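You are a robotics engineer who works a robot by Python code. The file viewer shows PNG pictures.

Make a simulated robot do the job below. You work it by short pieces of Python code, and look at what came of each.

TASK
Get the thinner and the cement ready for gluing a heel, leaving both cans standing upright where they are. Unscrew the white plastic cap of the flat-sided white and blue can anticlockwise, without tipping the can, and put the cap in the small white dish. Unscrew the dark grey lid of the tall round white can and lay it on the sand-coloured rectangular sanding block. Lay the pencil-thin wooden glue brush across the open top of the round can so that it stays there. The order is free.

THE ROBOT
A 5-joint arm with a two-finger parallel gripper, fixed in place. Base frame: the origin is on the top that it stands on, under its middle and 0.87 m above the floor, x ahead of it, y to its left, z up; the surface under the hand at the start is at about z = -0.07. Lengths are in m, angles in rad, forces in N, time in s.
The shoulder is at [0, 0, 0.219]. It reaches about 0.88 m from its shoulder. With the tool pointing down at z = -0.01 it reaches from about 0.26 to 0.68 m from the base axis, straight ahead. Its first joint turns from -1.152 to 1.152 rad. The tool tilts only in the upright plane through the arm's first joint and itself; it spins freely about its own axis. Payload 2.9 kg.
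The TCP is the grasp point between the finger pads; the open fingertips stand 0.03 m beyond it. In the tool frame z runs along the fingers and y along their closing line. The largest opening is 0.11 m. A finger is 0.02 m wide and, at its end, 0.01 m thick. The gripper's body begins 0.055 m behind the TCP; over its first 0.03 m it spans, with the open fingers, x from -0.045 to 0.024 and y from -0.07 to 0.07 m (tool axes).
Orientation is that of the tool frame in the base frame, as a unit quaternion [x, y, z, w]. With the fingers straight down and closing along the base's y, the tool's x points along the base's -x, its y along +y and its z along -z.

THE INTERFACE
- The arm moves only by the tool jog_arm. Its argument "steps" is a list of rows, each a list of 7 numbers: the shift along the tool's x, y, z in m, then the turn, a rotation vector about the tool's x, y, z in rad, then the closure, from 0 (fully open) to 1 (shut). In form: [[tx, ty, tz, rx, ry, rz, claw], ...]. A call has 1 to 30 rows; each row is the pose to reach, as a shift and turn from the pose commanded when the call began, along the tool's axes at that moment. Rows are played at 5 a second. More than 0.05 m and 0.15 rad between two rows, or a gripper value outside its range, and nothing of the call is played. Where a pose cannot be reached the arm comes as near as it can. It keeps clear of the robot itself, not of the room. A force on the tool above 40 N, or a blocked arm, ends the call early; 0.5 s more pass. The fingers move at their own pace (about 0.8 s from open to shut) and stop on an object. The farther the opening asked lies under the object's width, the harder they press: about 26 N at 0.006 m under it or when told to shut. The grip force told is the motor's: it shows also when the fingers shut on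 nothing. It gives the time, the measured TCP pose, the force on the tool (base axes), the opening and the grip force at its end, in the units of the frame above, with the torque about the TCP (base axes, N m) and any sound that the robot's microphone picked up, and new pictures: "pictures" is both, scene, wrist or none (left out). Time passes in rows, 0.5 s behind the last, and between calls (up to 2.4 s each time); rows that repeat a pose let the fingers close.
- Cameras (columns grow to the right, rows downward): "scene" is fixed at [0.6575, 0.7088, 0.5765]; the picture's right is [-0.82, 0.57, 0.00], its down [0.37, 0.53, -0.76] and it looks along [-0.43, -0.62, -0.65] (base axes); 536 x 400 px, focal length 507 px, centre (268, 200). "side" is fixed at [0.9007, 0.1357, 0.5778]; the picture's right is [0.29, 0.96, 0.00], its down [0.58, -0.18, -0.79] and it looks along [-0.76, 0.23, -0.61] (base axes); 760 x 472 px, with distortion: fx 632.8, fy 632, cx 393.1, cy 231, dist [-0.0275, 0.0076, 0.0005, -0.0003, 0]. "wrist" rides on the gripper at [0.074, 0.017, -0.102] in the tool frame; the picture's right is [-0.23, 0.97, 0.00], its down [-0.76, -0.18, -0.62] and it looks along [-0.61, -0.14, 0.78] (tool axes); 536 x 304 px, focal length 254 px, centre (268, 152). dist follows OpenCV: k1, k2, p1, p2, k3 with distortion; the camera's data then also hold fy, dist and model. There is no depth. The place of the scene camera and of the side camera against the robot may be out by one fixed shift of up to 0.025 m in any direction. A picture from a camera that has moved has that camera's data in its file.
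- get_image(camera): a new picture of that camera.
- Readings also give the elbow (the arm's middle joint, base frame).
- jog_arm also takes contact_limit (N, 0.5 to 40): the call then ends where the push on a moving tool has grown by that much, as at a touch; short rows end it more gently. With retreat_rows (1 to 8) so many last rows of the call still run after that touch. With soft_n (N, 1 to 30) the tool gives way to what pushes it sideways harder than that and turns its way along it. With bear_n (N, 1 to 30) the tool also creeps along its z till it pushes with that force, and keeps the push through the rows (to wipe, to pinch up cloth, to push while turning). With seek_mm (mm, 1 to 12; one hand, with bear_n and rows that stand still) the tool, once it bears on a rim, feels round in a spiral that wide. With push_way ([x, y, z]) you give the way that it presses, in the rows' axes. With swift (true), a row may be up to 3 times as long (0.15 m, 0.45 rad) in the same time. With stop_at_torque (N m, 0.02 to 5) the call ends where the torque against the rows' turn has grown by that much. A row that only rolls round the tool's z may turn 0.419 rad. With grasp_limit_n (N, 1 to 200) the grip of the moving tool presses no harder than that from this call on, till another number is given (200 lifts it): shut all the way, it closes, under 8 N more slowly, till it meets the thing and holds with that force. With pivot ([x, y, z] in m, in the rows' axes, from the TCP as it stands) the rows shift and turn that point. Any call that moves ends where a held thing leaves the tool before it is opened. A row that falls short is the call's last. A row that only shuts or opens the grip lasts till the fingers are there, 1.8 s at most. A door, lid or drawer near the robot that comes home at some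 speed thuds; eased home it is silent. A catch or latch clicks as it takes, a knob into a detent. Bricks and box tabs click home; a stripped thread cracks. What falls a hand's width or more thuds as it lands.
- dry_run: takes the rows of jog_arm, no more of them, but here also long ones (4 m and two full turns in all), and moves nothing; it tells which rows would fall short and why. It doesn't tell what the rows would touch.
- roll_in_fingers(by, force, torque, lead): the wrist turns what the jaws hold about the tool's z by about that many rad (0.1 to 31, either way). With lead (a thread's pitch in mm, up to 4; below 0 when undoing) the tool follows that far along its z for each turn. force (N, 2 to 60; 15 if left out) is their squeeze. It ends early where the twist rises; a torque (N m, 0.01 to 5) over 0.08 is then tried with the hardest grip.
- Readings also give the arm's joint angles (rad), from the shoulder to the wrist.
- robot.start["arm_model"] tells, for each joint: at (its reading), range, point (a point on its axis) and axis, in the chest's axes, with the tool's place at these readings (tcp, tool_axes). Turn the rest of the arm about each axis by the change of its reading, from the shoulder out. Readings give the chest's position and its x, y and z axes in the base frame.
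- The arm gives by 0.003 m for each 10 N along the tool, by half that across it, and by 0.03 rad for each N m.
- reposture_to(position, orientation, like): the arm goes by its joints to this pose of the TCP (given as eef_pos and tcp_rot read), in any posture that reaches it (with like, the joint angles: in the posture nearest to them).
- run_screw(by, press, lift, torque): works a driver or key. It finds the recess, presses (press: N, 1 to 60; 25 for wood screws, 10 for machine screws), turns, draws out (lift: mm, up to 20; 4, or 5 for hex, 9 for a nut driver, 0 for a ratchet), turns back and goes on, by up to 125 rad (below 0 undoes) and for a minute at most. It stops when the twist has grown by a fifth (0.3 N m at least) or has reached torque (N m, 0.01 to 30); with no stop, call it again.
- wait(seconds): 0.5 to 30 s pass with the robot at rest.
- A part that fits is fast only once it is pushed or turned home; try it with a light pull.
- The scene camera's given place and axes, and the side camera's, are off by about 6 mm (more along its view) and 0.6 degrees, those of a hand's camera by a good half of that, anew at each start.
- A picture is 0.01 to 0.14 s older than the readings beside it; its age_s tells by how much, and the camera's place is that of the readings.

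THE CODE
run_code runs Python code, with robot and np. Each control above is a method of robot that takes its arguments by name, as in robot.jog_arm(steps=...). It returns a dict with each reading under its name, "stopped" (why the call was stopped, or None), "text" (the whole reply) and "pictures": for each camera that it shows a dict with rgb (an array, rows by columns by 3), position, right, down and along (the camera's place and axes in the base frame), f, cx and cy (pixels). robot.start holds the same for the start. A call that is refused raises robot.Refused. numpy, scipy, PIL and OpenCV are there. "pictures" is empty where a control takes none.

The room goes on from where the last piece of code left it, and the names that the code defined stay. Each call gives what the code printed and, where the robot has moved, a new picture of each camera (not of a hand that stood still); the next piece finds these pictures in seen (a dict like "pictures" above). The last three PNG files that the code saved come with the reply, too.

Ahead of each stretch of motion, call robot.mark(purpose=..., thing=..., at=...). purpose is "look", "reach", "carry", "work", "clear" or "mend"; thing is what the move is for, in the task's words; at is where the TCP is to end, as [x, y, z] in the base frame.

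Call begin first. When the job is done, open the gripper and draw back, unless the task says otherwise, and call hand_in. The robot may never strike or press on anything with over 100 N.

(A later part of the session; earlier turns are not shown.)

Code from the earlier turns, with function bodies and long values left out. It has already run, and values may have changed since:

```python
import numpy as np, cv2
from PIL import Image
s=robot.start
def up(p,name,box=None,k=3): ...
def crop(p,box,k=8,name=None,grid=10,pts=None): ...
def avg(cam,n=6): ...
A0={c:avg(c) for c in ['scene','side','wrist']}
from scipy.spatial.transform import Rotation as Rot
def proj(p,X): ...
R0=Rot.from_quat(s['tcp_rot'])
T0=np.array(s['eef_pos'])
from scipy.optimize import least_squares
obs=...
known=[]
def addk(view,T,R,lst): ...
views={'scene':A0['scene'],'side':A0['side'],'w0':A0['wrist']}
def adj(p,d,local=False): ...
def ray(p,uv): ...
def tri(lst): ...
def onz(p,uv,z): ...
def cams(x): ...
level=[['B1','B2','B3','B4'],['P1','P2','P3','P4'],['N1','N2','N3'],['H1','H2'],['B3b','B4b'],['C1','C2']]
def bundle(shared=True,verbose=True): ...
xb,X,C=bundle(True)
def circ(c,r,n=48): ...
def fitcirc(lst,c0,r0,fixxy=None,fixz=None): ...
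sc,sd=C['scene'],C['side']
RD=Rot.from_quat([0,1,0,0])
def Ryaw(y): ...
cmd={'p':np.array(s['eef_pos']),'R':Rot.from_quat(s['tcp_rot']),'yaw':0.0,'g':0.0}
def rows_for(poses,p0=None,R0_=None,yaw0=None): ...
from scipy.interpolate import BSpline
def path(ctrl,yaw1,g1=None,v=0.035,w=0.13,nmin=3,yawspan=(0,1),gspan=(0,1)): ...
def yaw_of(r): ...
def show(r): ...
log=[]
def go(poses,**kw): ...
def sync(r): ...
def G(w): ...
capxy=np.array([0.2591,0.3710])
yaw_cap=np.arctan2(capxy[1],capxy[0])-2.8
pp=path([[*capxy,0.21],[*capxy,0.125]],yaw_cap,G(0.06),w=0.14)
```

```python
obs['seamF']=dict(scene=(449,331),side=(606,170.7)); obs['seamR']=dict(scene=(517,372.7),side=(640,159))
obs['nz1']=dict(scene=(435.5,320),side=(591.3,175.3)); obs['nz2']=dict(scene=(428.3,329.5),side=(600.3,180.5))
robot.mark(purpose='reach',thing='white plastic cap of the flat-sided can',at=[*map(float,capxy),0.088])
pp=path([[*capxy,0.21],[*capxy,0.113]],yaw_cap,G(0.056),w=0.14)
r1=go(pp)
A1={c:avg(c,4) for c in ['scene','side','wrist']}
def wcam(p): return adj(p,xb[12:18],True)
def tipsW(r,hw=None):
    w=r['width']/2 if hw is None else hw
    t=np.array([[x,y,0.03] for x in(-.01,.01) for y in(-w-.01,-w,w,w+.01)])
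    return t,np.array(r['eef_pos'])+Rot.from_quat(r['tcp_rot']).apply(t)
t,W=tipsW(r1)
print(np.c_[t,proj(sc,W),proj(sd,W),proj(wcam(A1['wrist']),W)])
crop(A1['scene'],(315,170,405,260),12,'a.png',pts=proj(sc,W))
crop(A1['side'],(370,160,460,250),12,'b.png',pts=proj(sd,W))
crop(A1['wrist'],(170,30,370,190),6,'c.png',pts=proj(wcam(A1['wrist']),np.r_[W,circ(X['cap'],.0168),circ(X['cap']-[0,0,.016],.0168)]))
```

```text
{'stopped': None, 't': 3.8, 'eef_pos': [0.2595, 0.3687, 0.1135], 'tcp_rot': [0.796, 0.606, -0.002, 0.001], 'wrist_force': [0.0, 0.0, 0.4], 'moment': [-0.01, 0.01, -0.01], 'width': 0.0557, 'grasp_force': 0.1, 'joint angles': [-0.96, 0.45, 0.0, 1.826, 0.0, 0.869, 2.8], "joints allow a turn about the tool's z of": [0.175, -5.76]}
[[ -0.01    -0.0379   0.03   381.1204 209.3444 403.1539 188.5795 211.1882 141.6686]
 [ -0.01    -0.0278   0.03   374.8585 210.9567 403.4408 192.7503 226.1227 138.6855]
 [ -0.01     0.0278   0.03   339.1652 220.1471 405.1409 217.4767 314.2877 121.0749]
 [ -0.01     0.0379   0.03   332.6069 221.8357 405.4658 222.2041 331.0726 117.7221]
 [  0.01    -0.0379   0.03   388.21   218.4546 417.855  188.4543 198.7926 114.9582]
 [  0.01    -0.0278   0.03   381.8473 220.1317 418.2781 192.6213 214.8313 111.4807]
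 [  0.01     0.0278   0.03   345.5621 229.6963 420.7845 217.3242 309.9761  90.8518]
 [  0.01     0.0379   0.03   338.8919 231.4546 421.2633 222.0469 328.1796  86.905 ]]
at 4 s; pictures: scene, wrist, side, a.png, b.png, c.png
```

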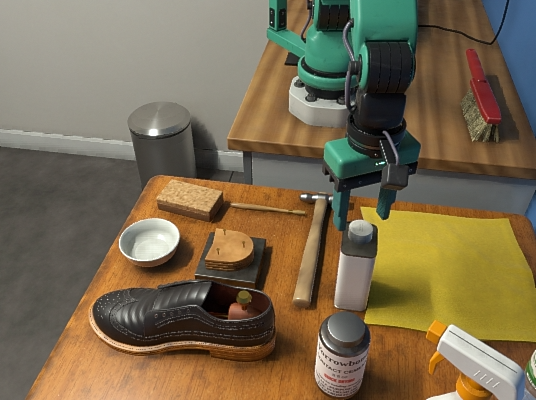

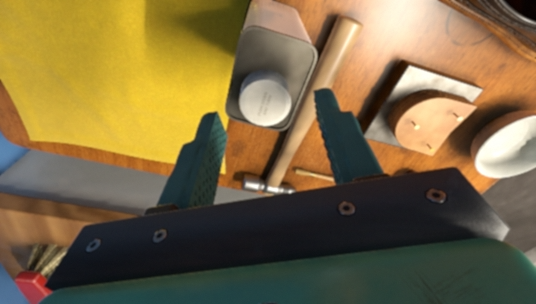

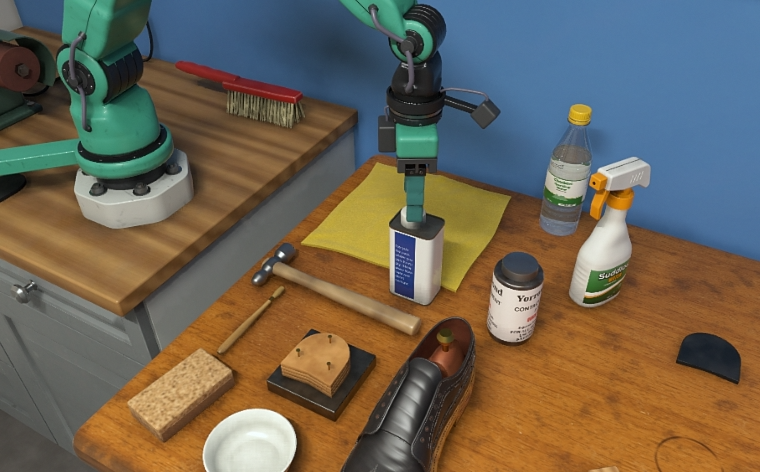

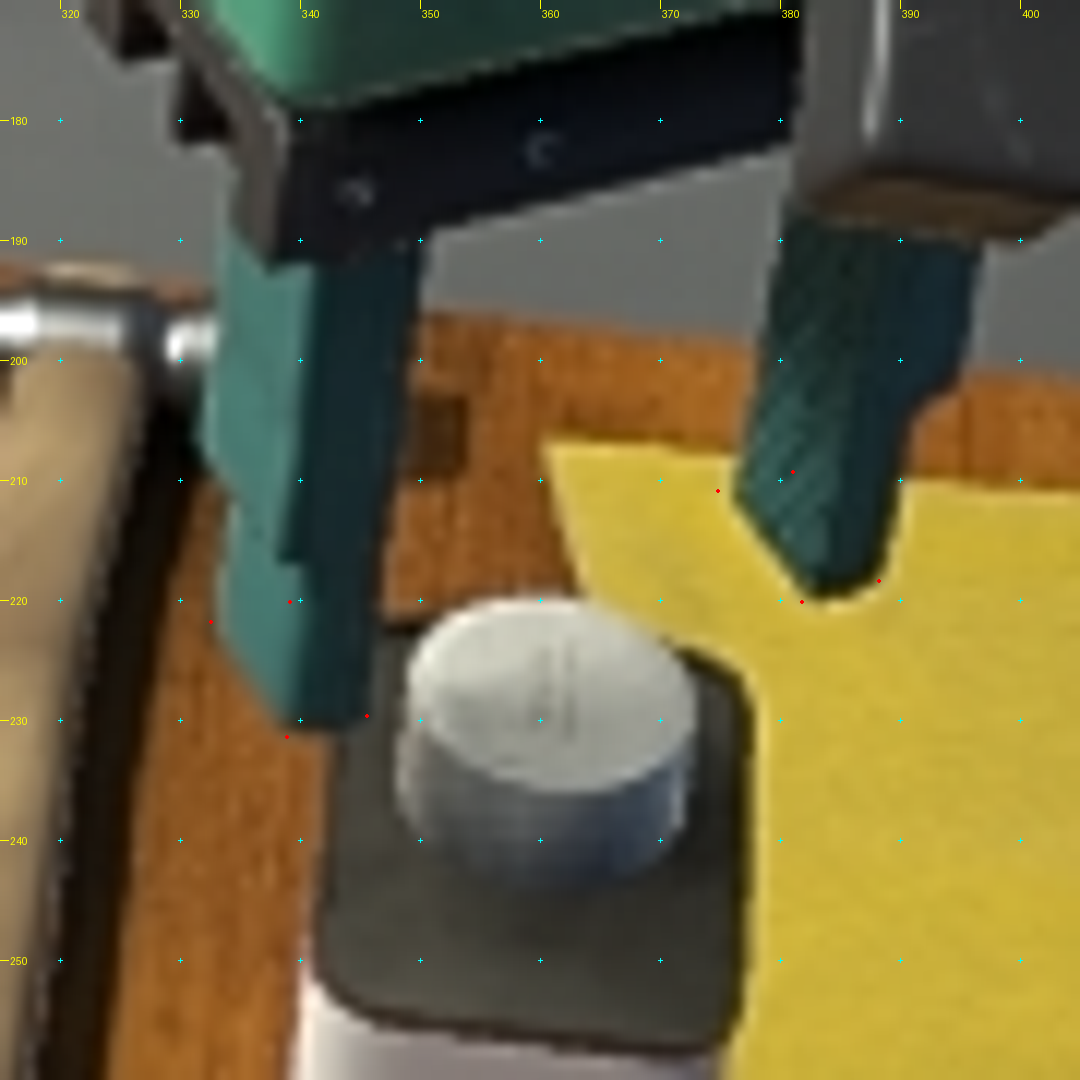

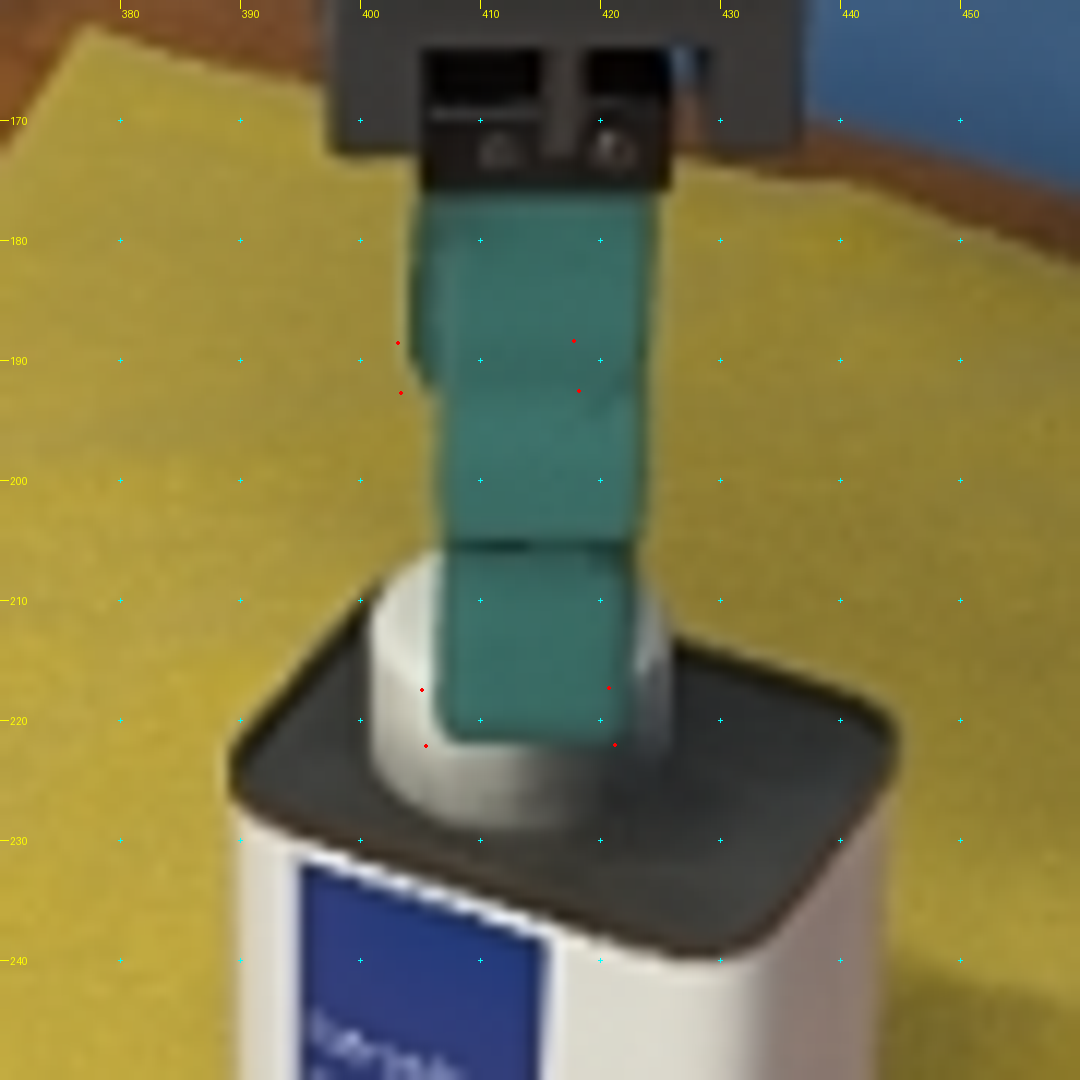

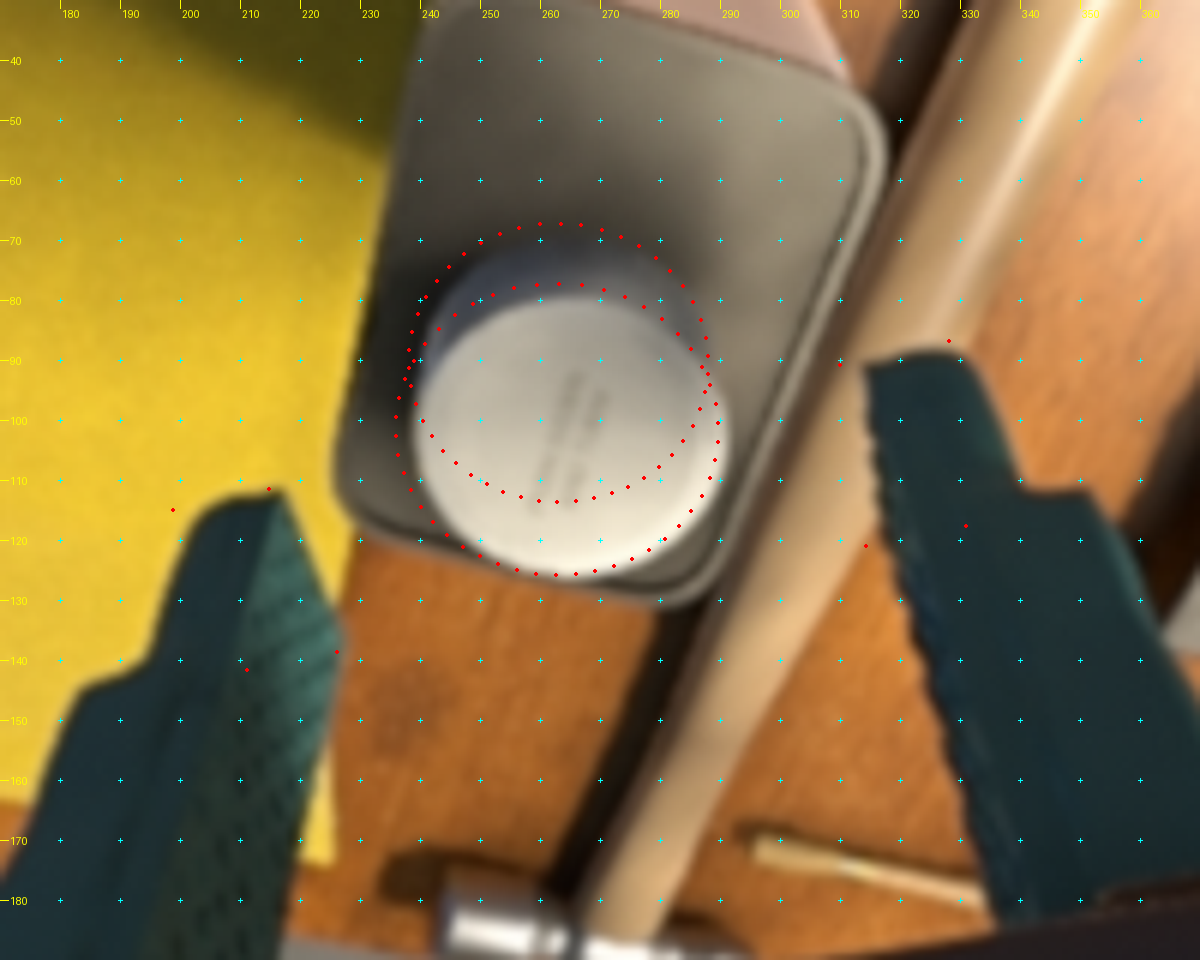

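```python
def camM(p):
    M=np.c_[p['right'],p['down'],p['along']]; U,_,Vt=np.linalg.svd(M); return U@Vt
Mtc=np.array(s['arm_model']['tool_axes'])@camM(A0['wrist'])   # camera axes in the tool frame
off=np.array([0.074,0.017,-0.102])
def tool_from_cam(p):
    R=Rot.from_matrix(camM(p)@Mtc.T); return p['position']-R.apply(off),R
for A,r in((A0,s),(A1,r1)):
    T,R=tool_from_cam(A['wrist']); print(T,R.as_quat(),r['eef_pos'],r['tcp_rot'])
print(A1['wrist']['position'],seen['wrist']['position'])
crop(A1['wrist'],(340,40,536,190),7,'a.png')
crop(A1['side'],(365,60,515,180),9,'b.png')
crop(A1['scene'],(315,110,430,200),10,'c.png')
```

```text
[0.34   0.2431 0.2422] [ 0.0001  1.     -0.     -0.    ] [0.3396, 0.2447, 0.2416] [0.0, 1.0, 0.001, 0.001]
[0.2589 0.3684 0.1123] [ 0.7959  0.6054 -0.002   0.0009] [0.2595, 0.3687, 0.1135] [0.796, 0.606, -0.002, 0.001]
[0.2952 0.4356 0.214 ] [0.2952 0.4356 0.214 ]
at 4 s; pictures: a.png, b.png, c.png
```

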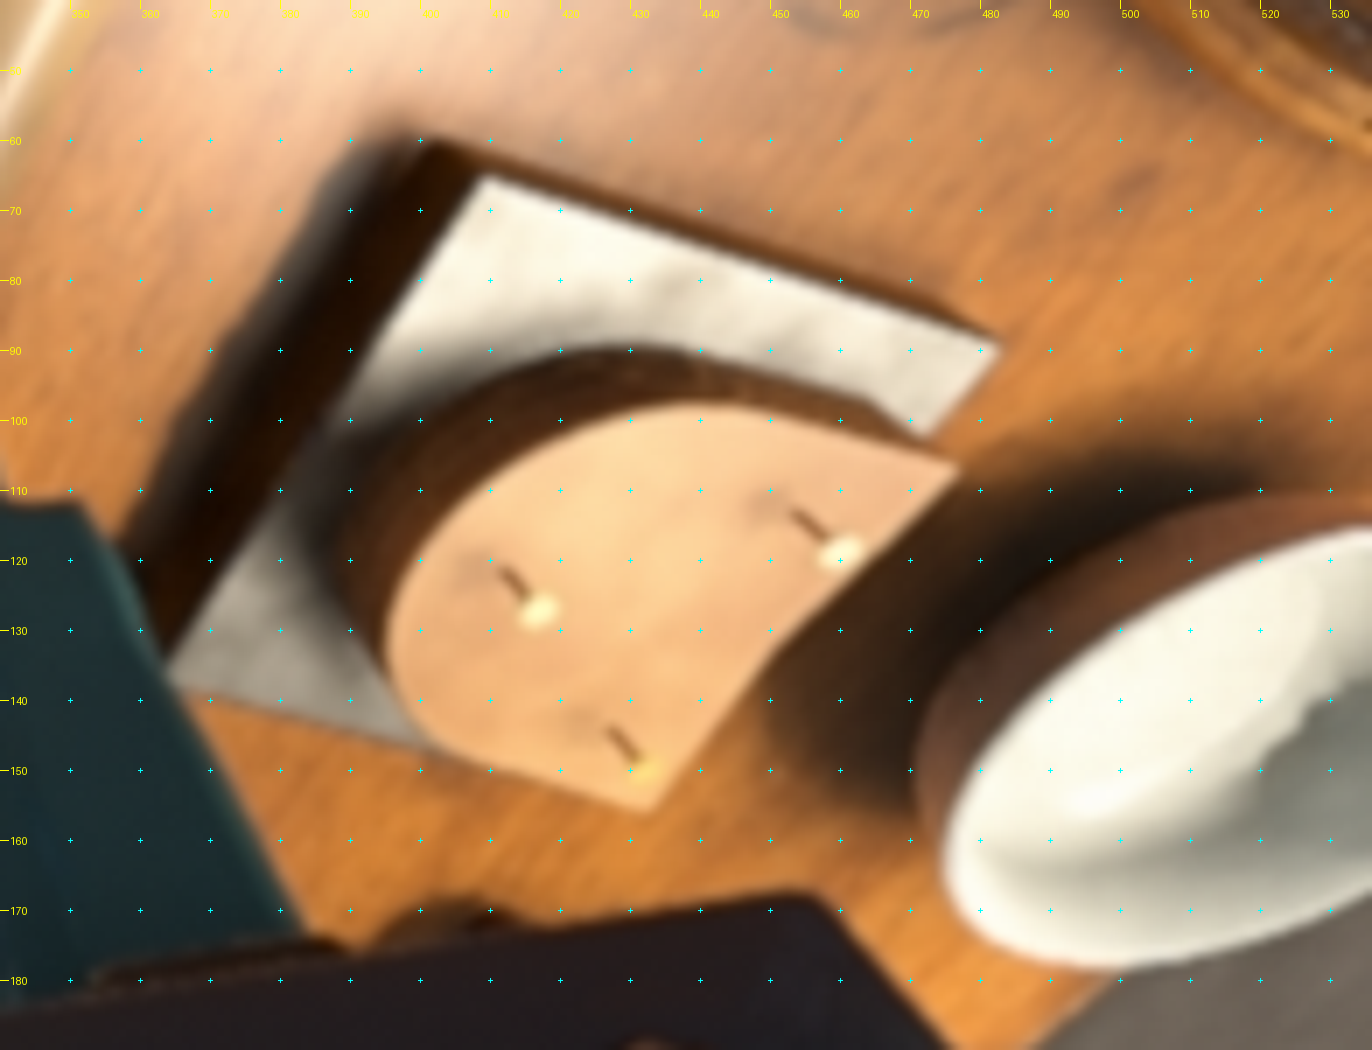

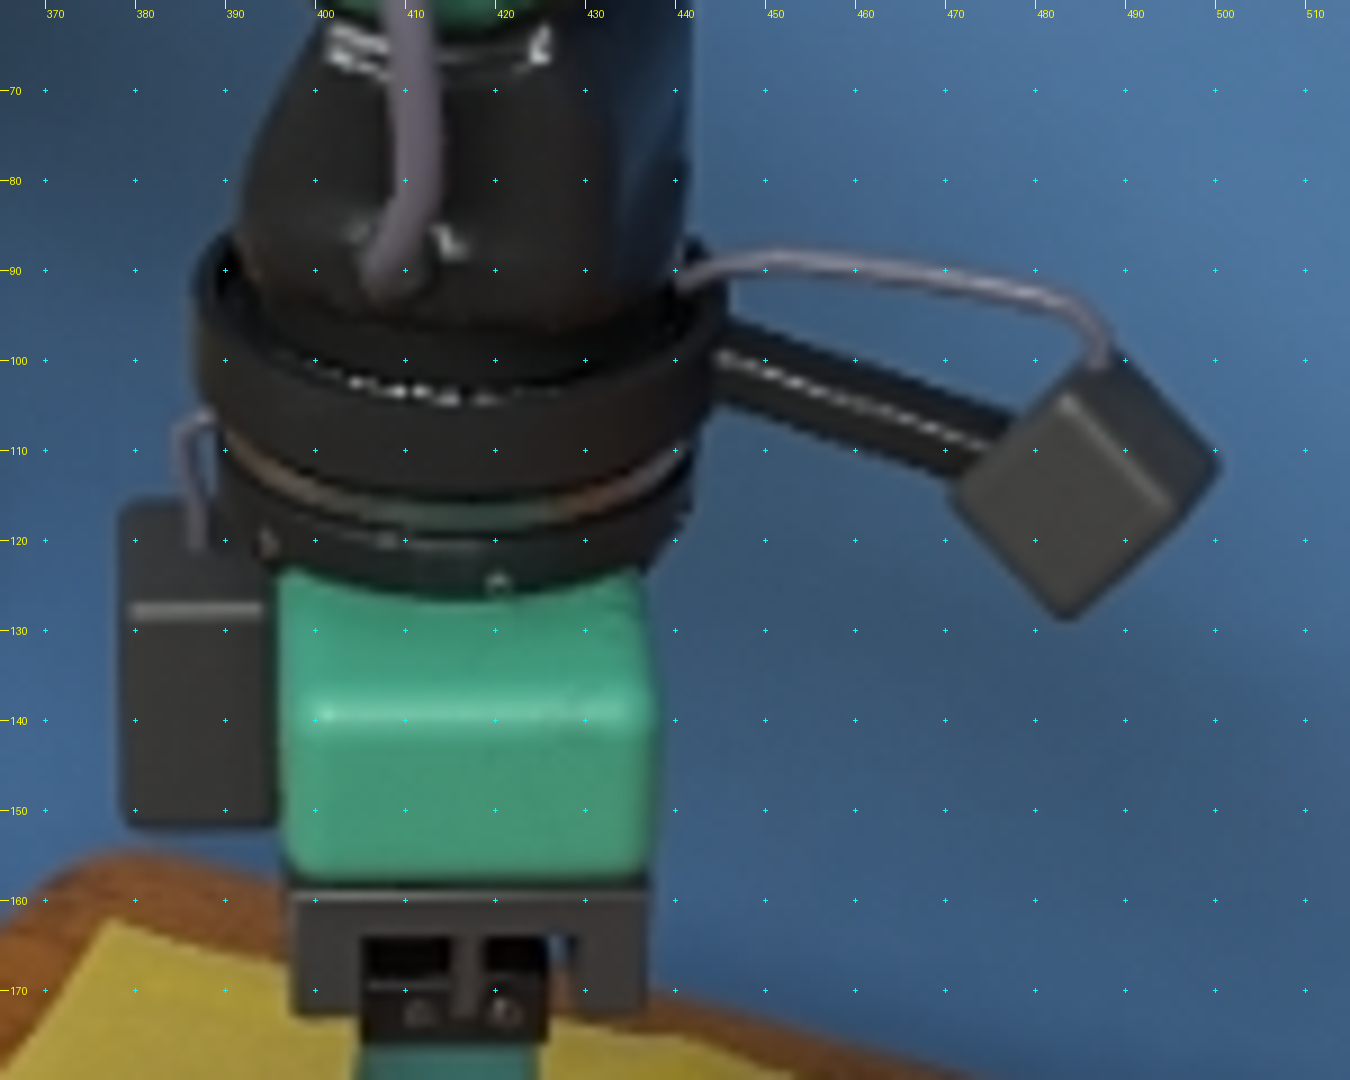

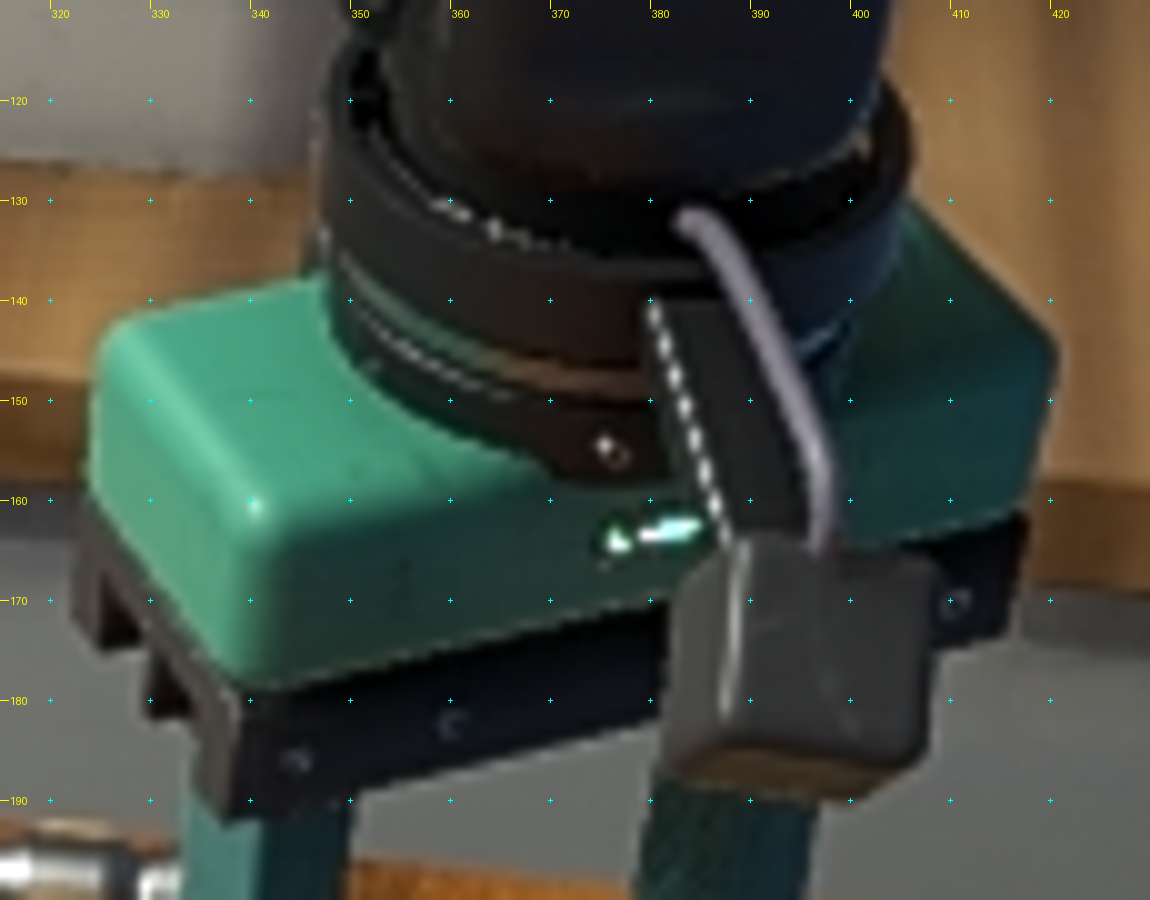

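```python
p=cmd['p']+[-0.0006,0.0013,-0.025]
pp=path([p],yaw_cap,G(0.046),v=0.01,nmin=4)+[(p,yaw_cap,1.0)]
r2=go(pp)
A2={c:avg(c,3) for c in ['scene','side','wrist']}
print(tool_from_cam(A2['wrist'])[0])
crop(A2['scene'],(315,190,405,320),8,'a.png')
crop(A2['side'],(370,180,460,310),8,'b.png')
crop(A2['wrist'],(170,30,370,190),6,'c.png')
```

```text
{'stopped': None, 't': 6.0, 'eef_pos': [0.2589, 0.3717, 0.0883], 'tcp_rot': [0.796, 0.606, -0.003, 0.001], 'wrist_force': [-0.7, -0.3, 0.2], 'moment': [0.01, 0.09, -0.04], 'width': 0.0323, 'grasp_force': 25.6, 'joint angles': [-0.963, 0.499, 0.0, 1.838, 0.0, 0.81, 2.805], "joints allow a turn about the tool's z of": [0.175, -5.76]}
[0.2578 0.3706 0.0872]
at 6 s; pictures: scene, wrist, side, a.png, b.png, c.png
```

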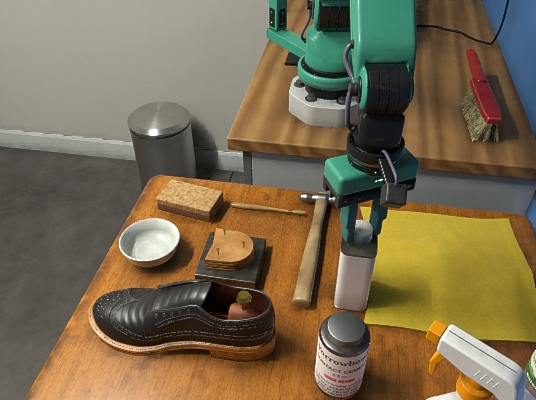

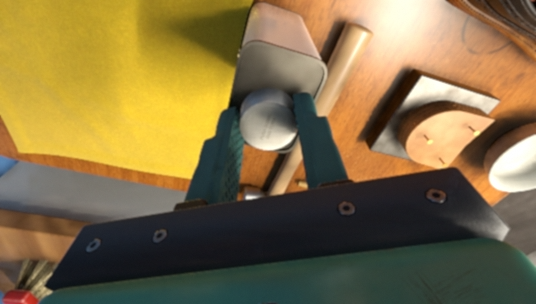

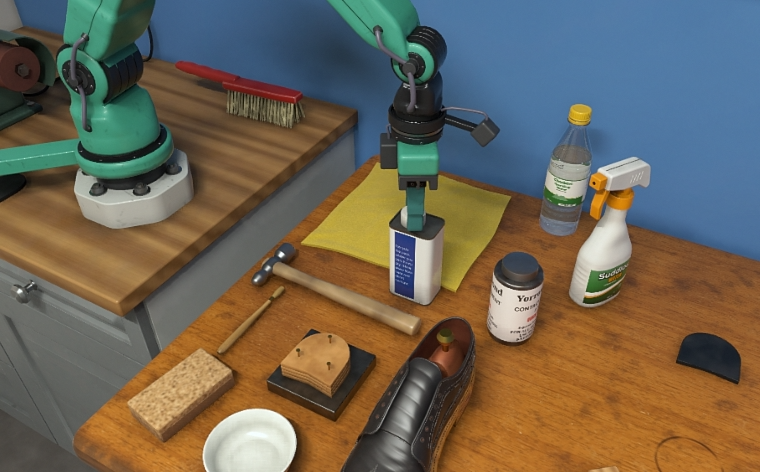

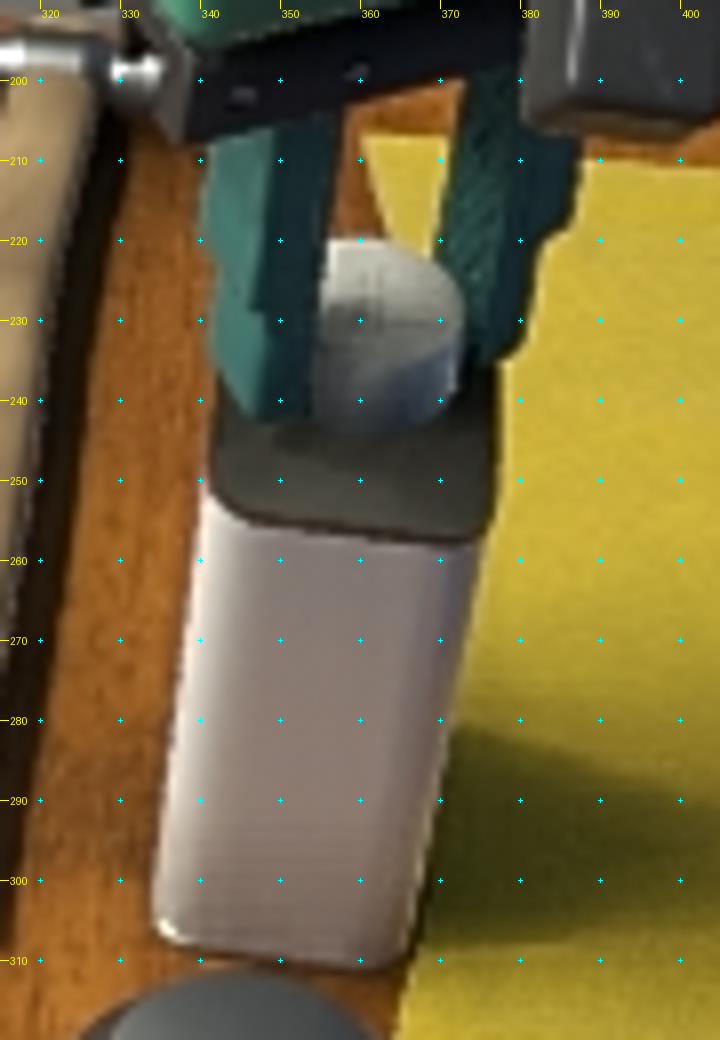

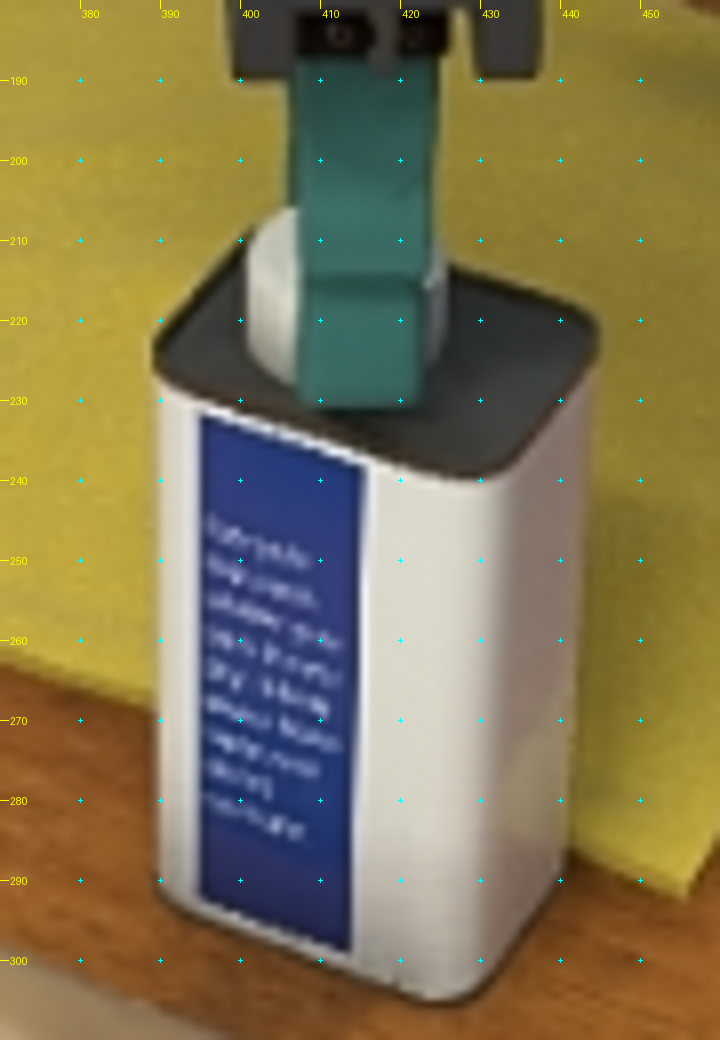

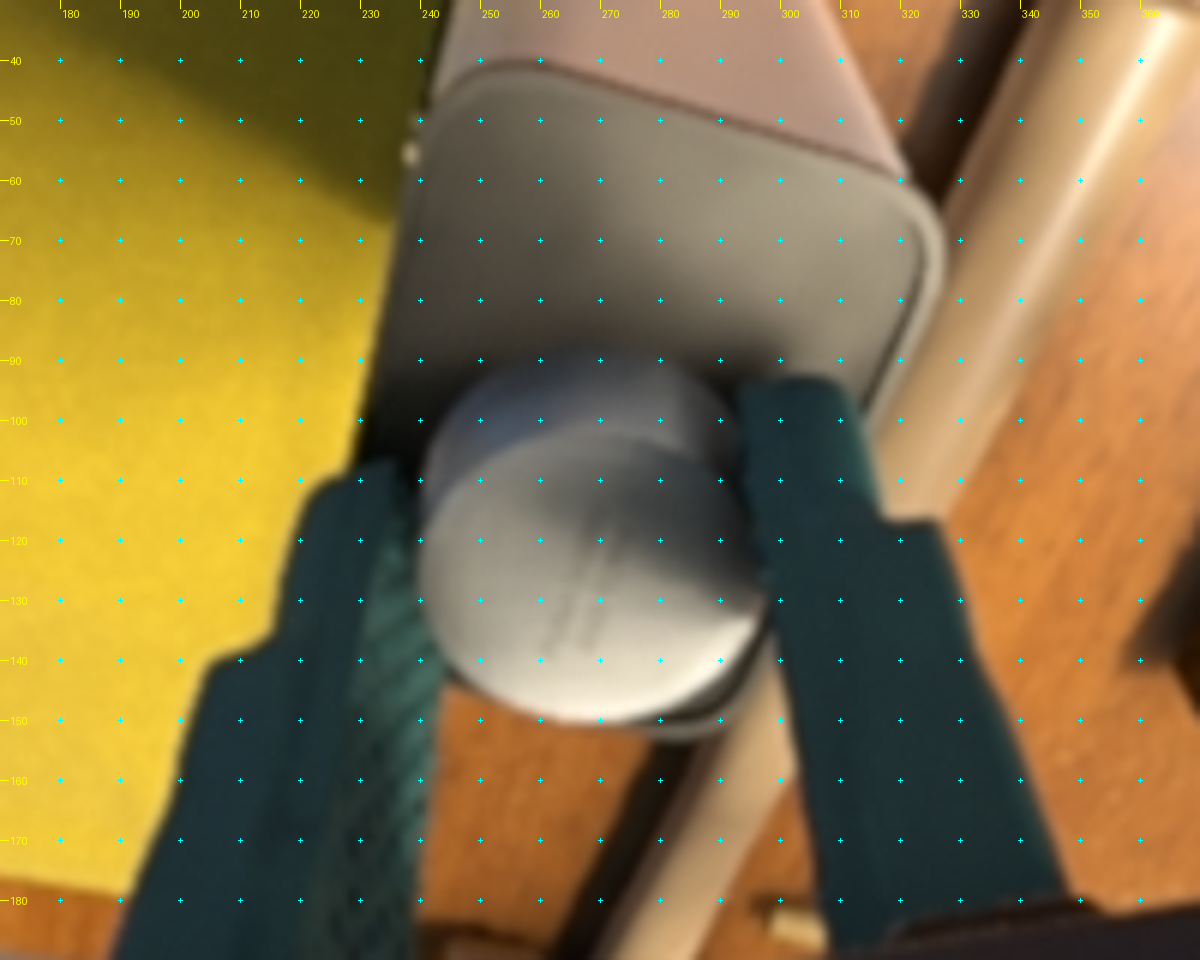

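```python
robot.mark(purpose='work',thing='white plastic cap of the flat-sided can',at=[0.259,0.371,0.088])
p=cmd['p'].copy(); y=cmd['yaw']
pp=[(p,y+d,1.0) for d in (0,0,0.0,0.02,0.07,0.14,0.21,0.28,0.35)]
r3=go(pp,bear_n=16)
def look(n=3,sb=(315,190,405,320),db=(370,180,460,310),wb=(170,10,370,190),k=7):
    A={c:avg(c,n) for c in ['scene','side','wrist']}
    print('tcp by cam',tool_from_cam(A['wrist'])[0])
    a=crop(A['scene'],sb,k);b=crop(A['side'],db,k)
    im=Image.new('RGB',(a.width+b.width,max(a.height,b.height)));im.paste(a,(0,0));im.paste(b,(a.width,0));im.save('a.png')
    crop(A['wrist'],wb,5,'c.png'); return A
A3=look()
```

```text
{'stopped': None, 't': 8.4, 'eef_pos': [0.2586, 0.3743, 0.088], 'tcp_rot': [0.681, 0.732, 0.002, 0.0], 'wrist_force': [-0.9, -1.1, 17.6], 'moment': [0.06, 0.03, -0.29], 'width': 0.0323, 'grasp_force': 25.4, 'joint angles': [-0.965, 0.499, 0.0, 1.84, 0.0, 0.801, 2.464], "joints allow a turn about the tool's z of": [0.524, -5.411]}
tcp by cam [0.2591 0.3732 0.0872]
at 8 s; pictures: scene, wrist, side, a.png, c.png
```

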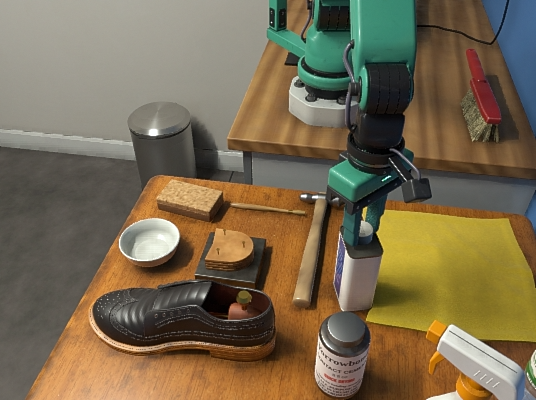

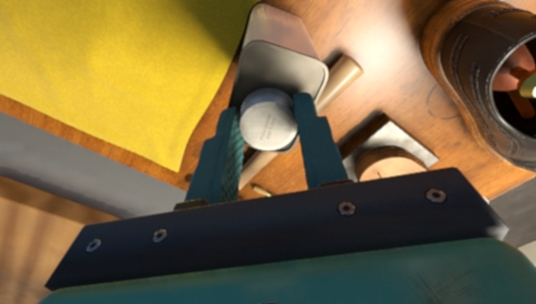

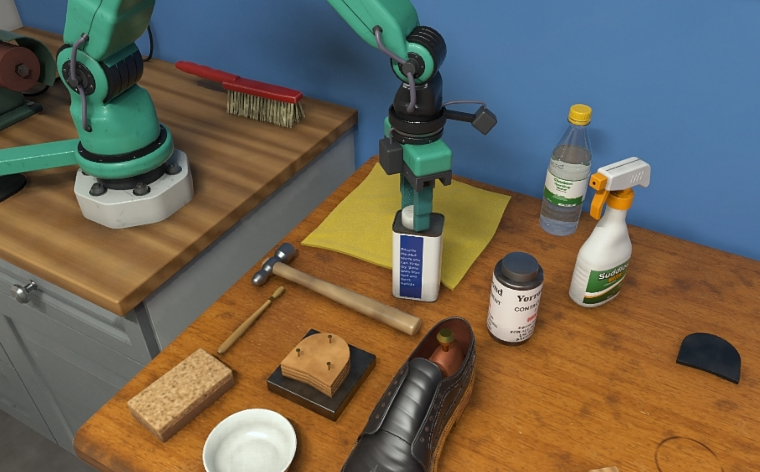

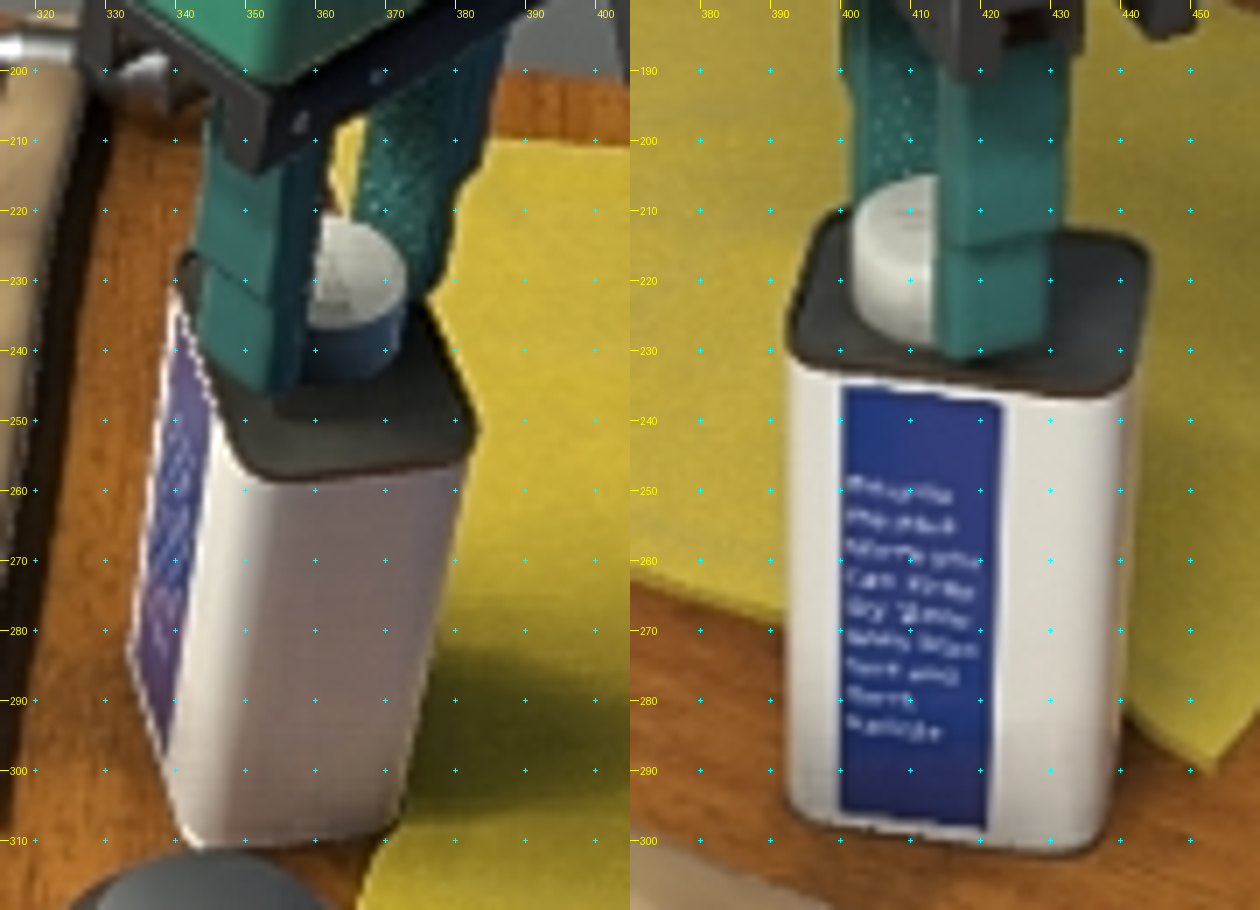

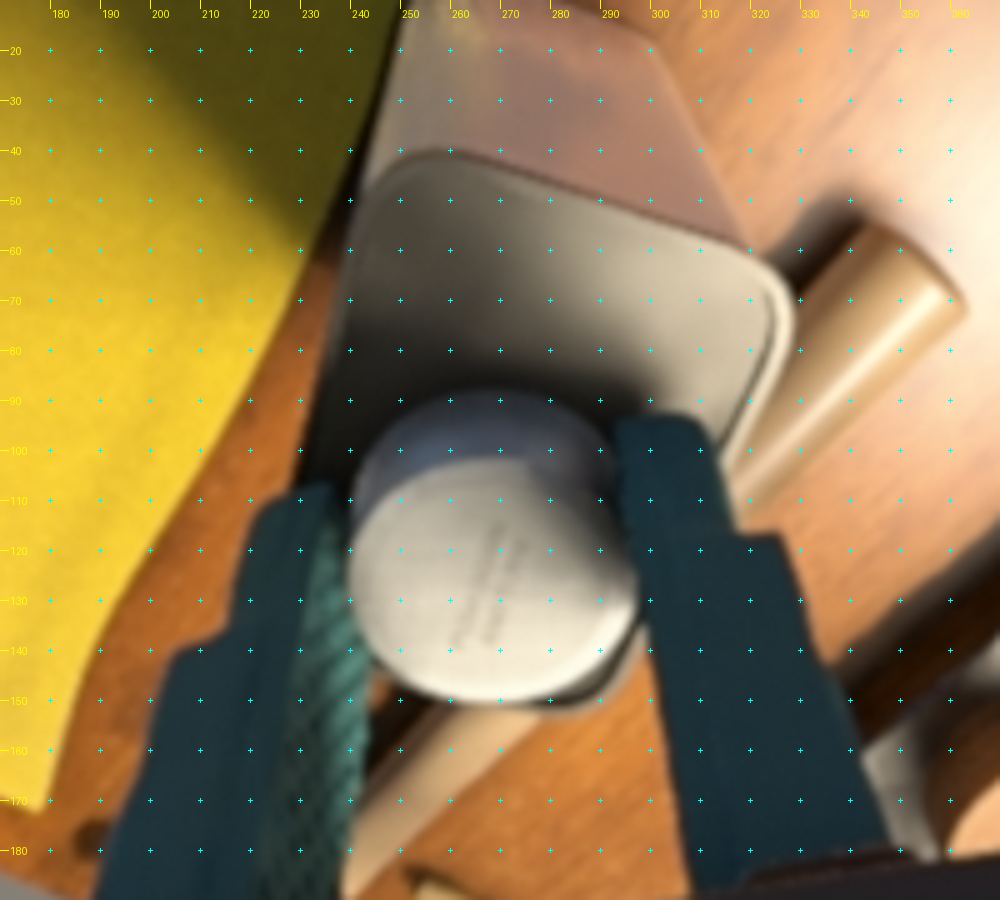

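```python
def turn(ds,g=1.0,dz=None,**kw):
    # ds: anticlockwise angles seen from above; dz: rises
    dz=[0]*len(ds) if dz is None else dz
    gs=g if hasattr(g,'__len__') else [g]*len(ds)
    r=robot.jog_arm(steps=[[0,0,-float(z),0,0,-float(d),float(gg)] for d,z,gg in zip(ds,dz,gs)],**kw); log.append(r); sync(r); cmd['g']=gs[-1]; show(r); return r
robot.mark(purpose='mend',thing='flat-sided white and blue can',at=[0.259,0.371,0.088])
r4=turn([-0.02,-0.1,-0.22,-0.32,-0.37],bear_n=4)
robot.mark(purpose='work',thing='white plastic cap of the flat-sided can',at=[0.259,0.371,0.088])
r5=turn([0,0,0,0.02,0.07,0.14,0.21,0.28],bear_n=30)
A5=look()
```

```text
{'stopped': None, 't': 9.9, 'eef_pos': [0.2578, 0.3722, 0.0885], 'tcp_rot': [0.8, 0.6, 0.001, -0.001], 'wrist_force': [1.3, 0.2, 5.2], 'moment': [-0.1, -0.22, 0.12], 'width': 0.0323, 'grasp_force': 26.0, 'joint angles': [-0.965, 0.496, 0.0, 1.843, 0.0, 0.801, 2.819], "joints allow a turn about the tool's z of": [0.175, -5.76]}
{'stopped': None, 't': 11.9, 'eef_pos': [0.2573, 0.3727, 0.0857], 'tcp_rot': [0.714, 0.7, 0.0, 0.0], 'wrist_force': [-3.3, -4.4, 29.1], 'moment': [-0.14, 0.14, -0.15], 'width': 0.0323, 'grasp_force': 26.2, 'joint angles': [-0.965, 0.499, 0.0, 1.841, 0.0, 0.799, 2.557], "joints allow a turn about the tool's z of": [0.349, -5.411]}
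tcp by cam [0.2591 0.3721 0.0866]
at 12 s; pictures: scene, wrist, side, a.png, c.png
```

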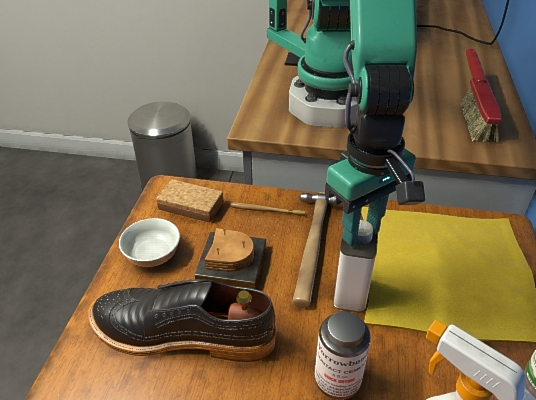

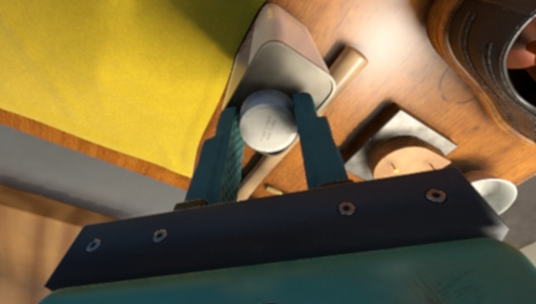

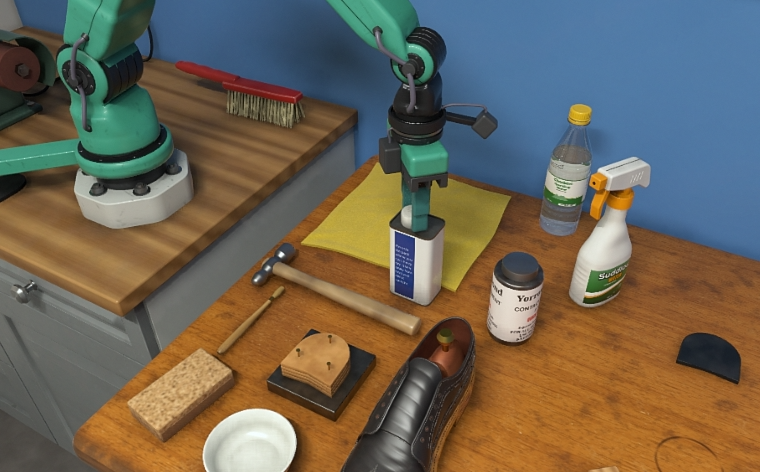

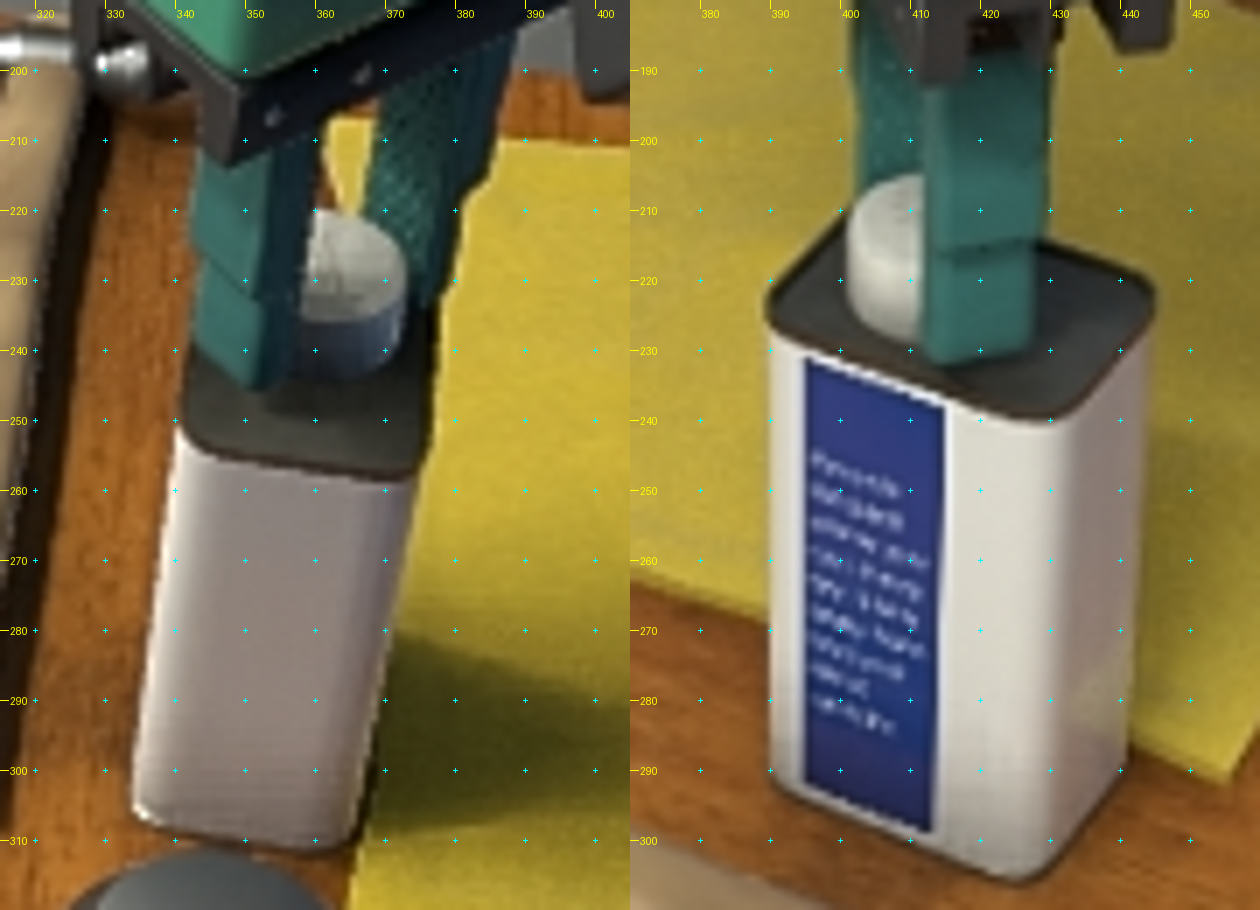

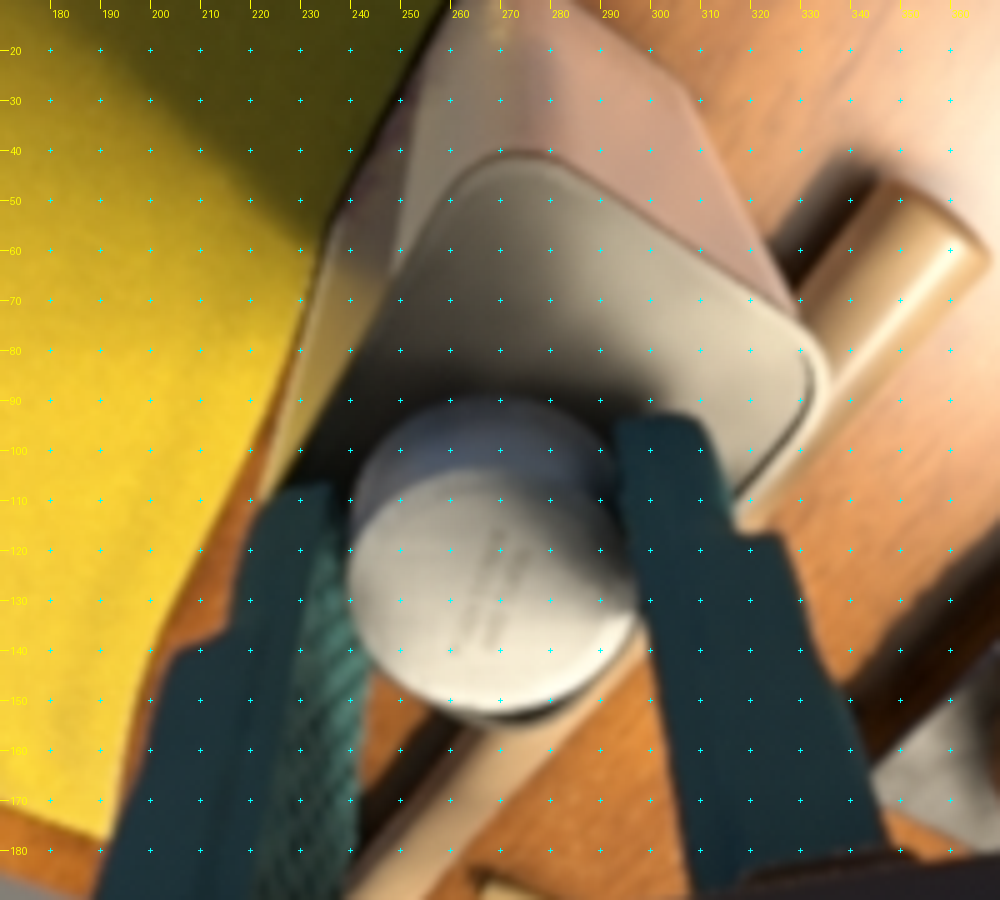

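```python
def ramp(total,step=0.3):
    n=int(np.ceil(abs(total)/step))+1
    v=np.ones(n); v[0]=0.4; v[-1]=0.6
    return list(np.cumsum(v)/v.sum()*total)
r6=turn(ramp(2.85),bear_n=14)
A6=look()
```

```text
{'stopped': None, 't': 15.0, 'eef_pos': [0.2576, 0.3709, 0.0908], 'tcp_rot': [-0.592, 0.806, -0.001, -0.004], 'wrist_force': [0.4, -5.0, 15.1], 'moment': [-0.13, -0.18, -0.02], 'width': 0.0323, 'grasp_force': 26.1, 'joint angles': [-0.963, 0.496, 0.0, 1.84, 0.0, 0.813, -0.304], "joints allow a turn about the tool's z of": [3.316, -2.618]}
tcp by cam [0.2575 0.3708 0.0885]
at 15 s; pictures: scene, wrist, side, a.png, c.png
```

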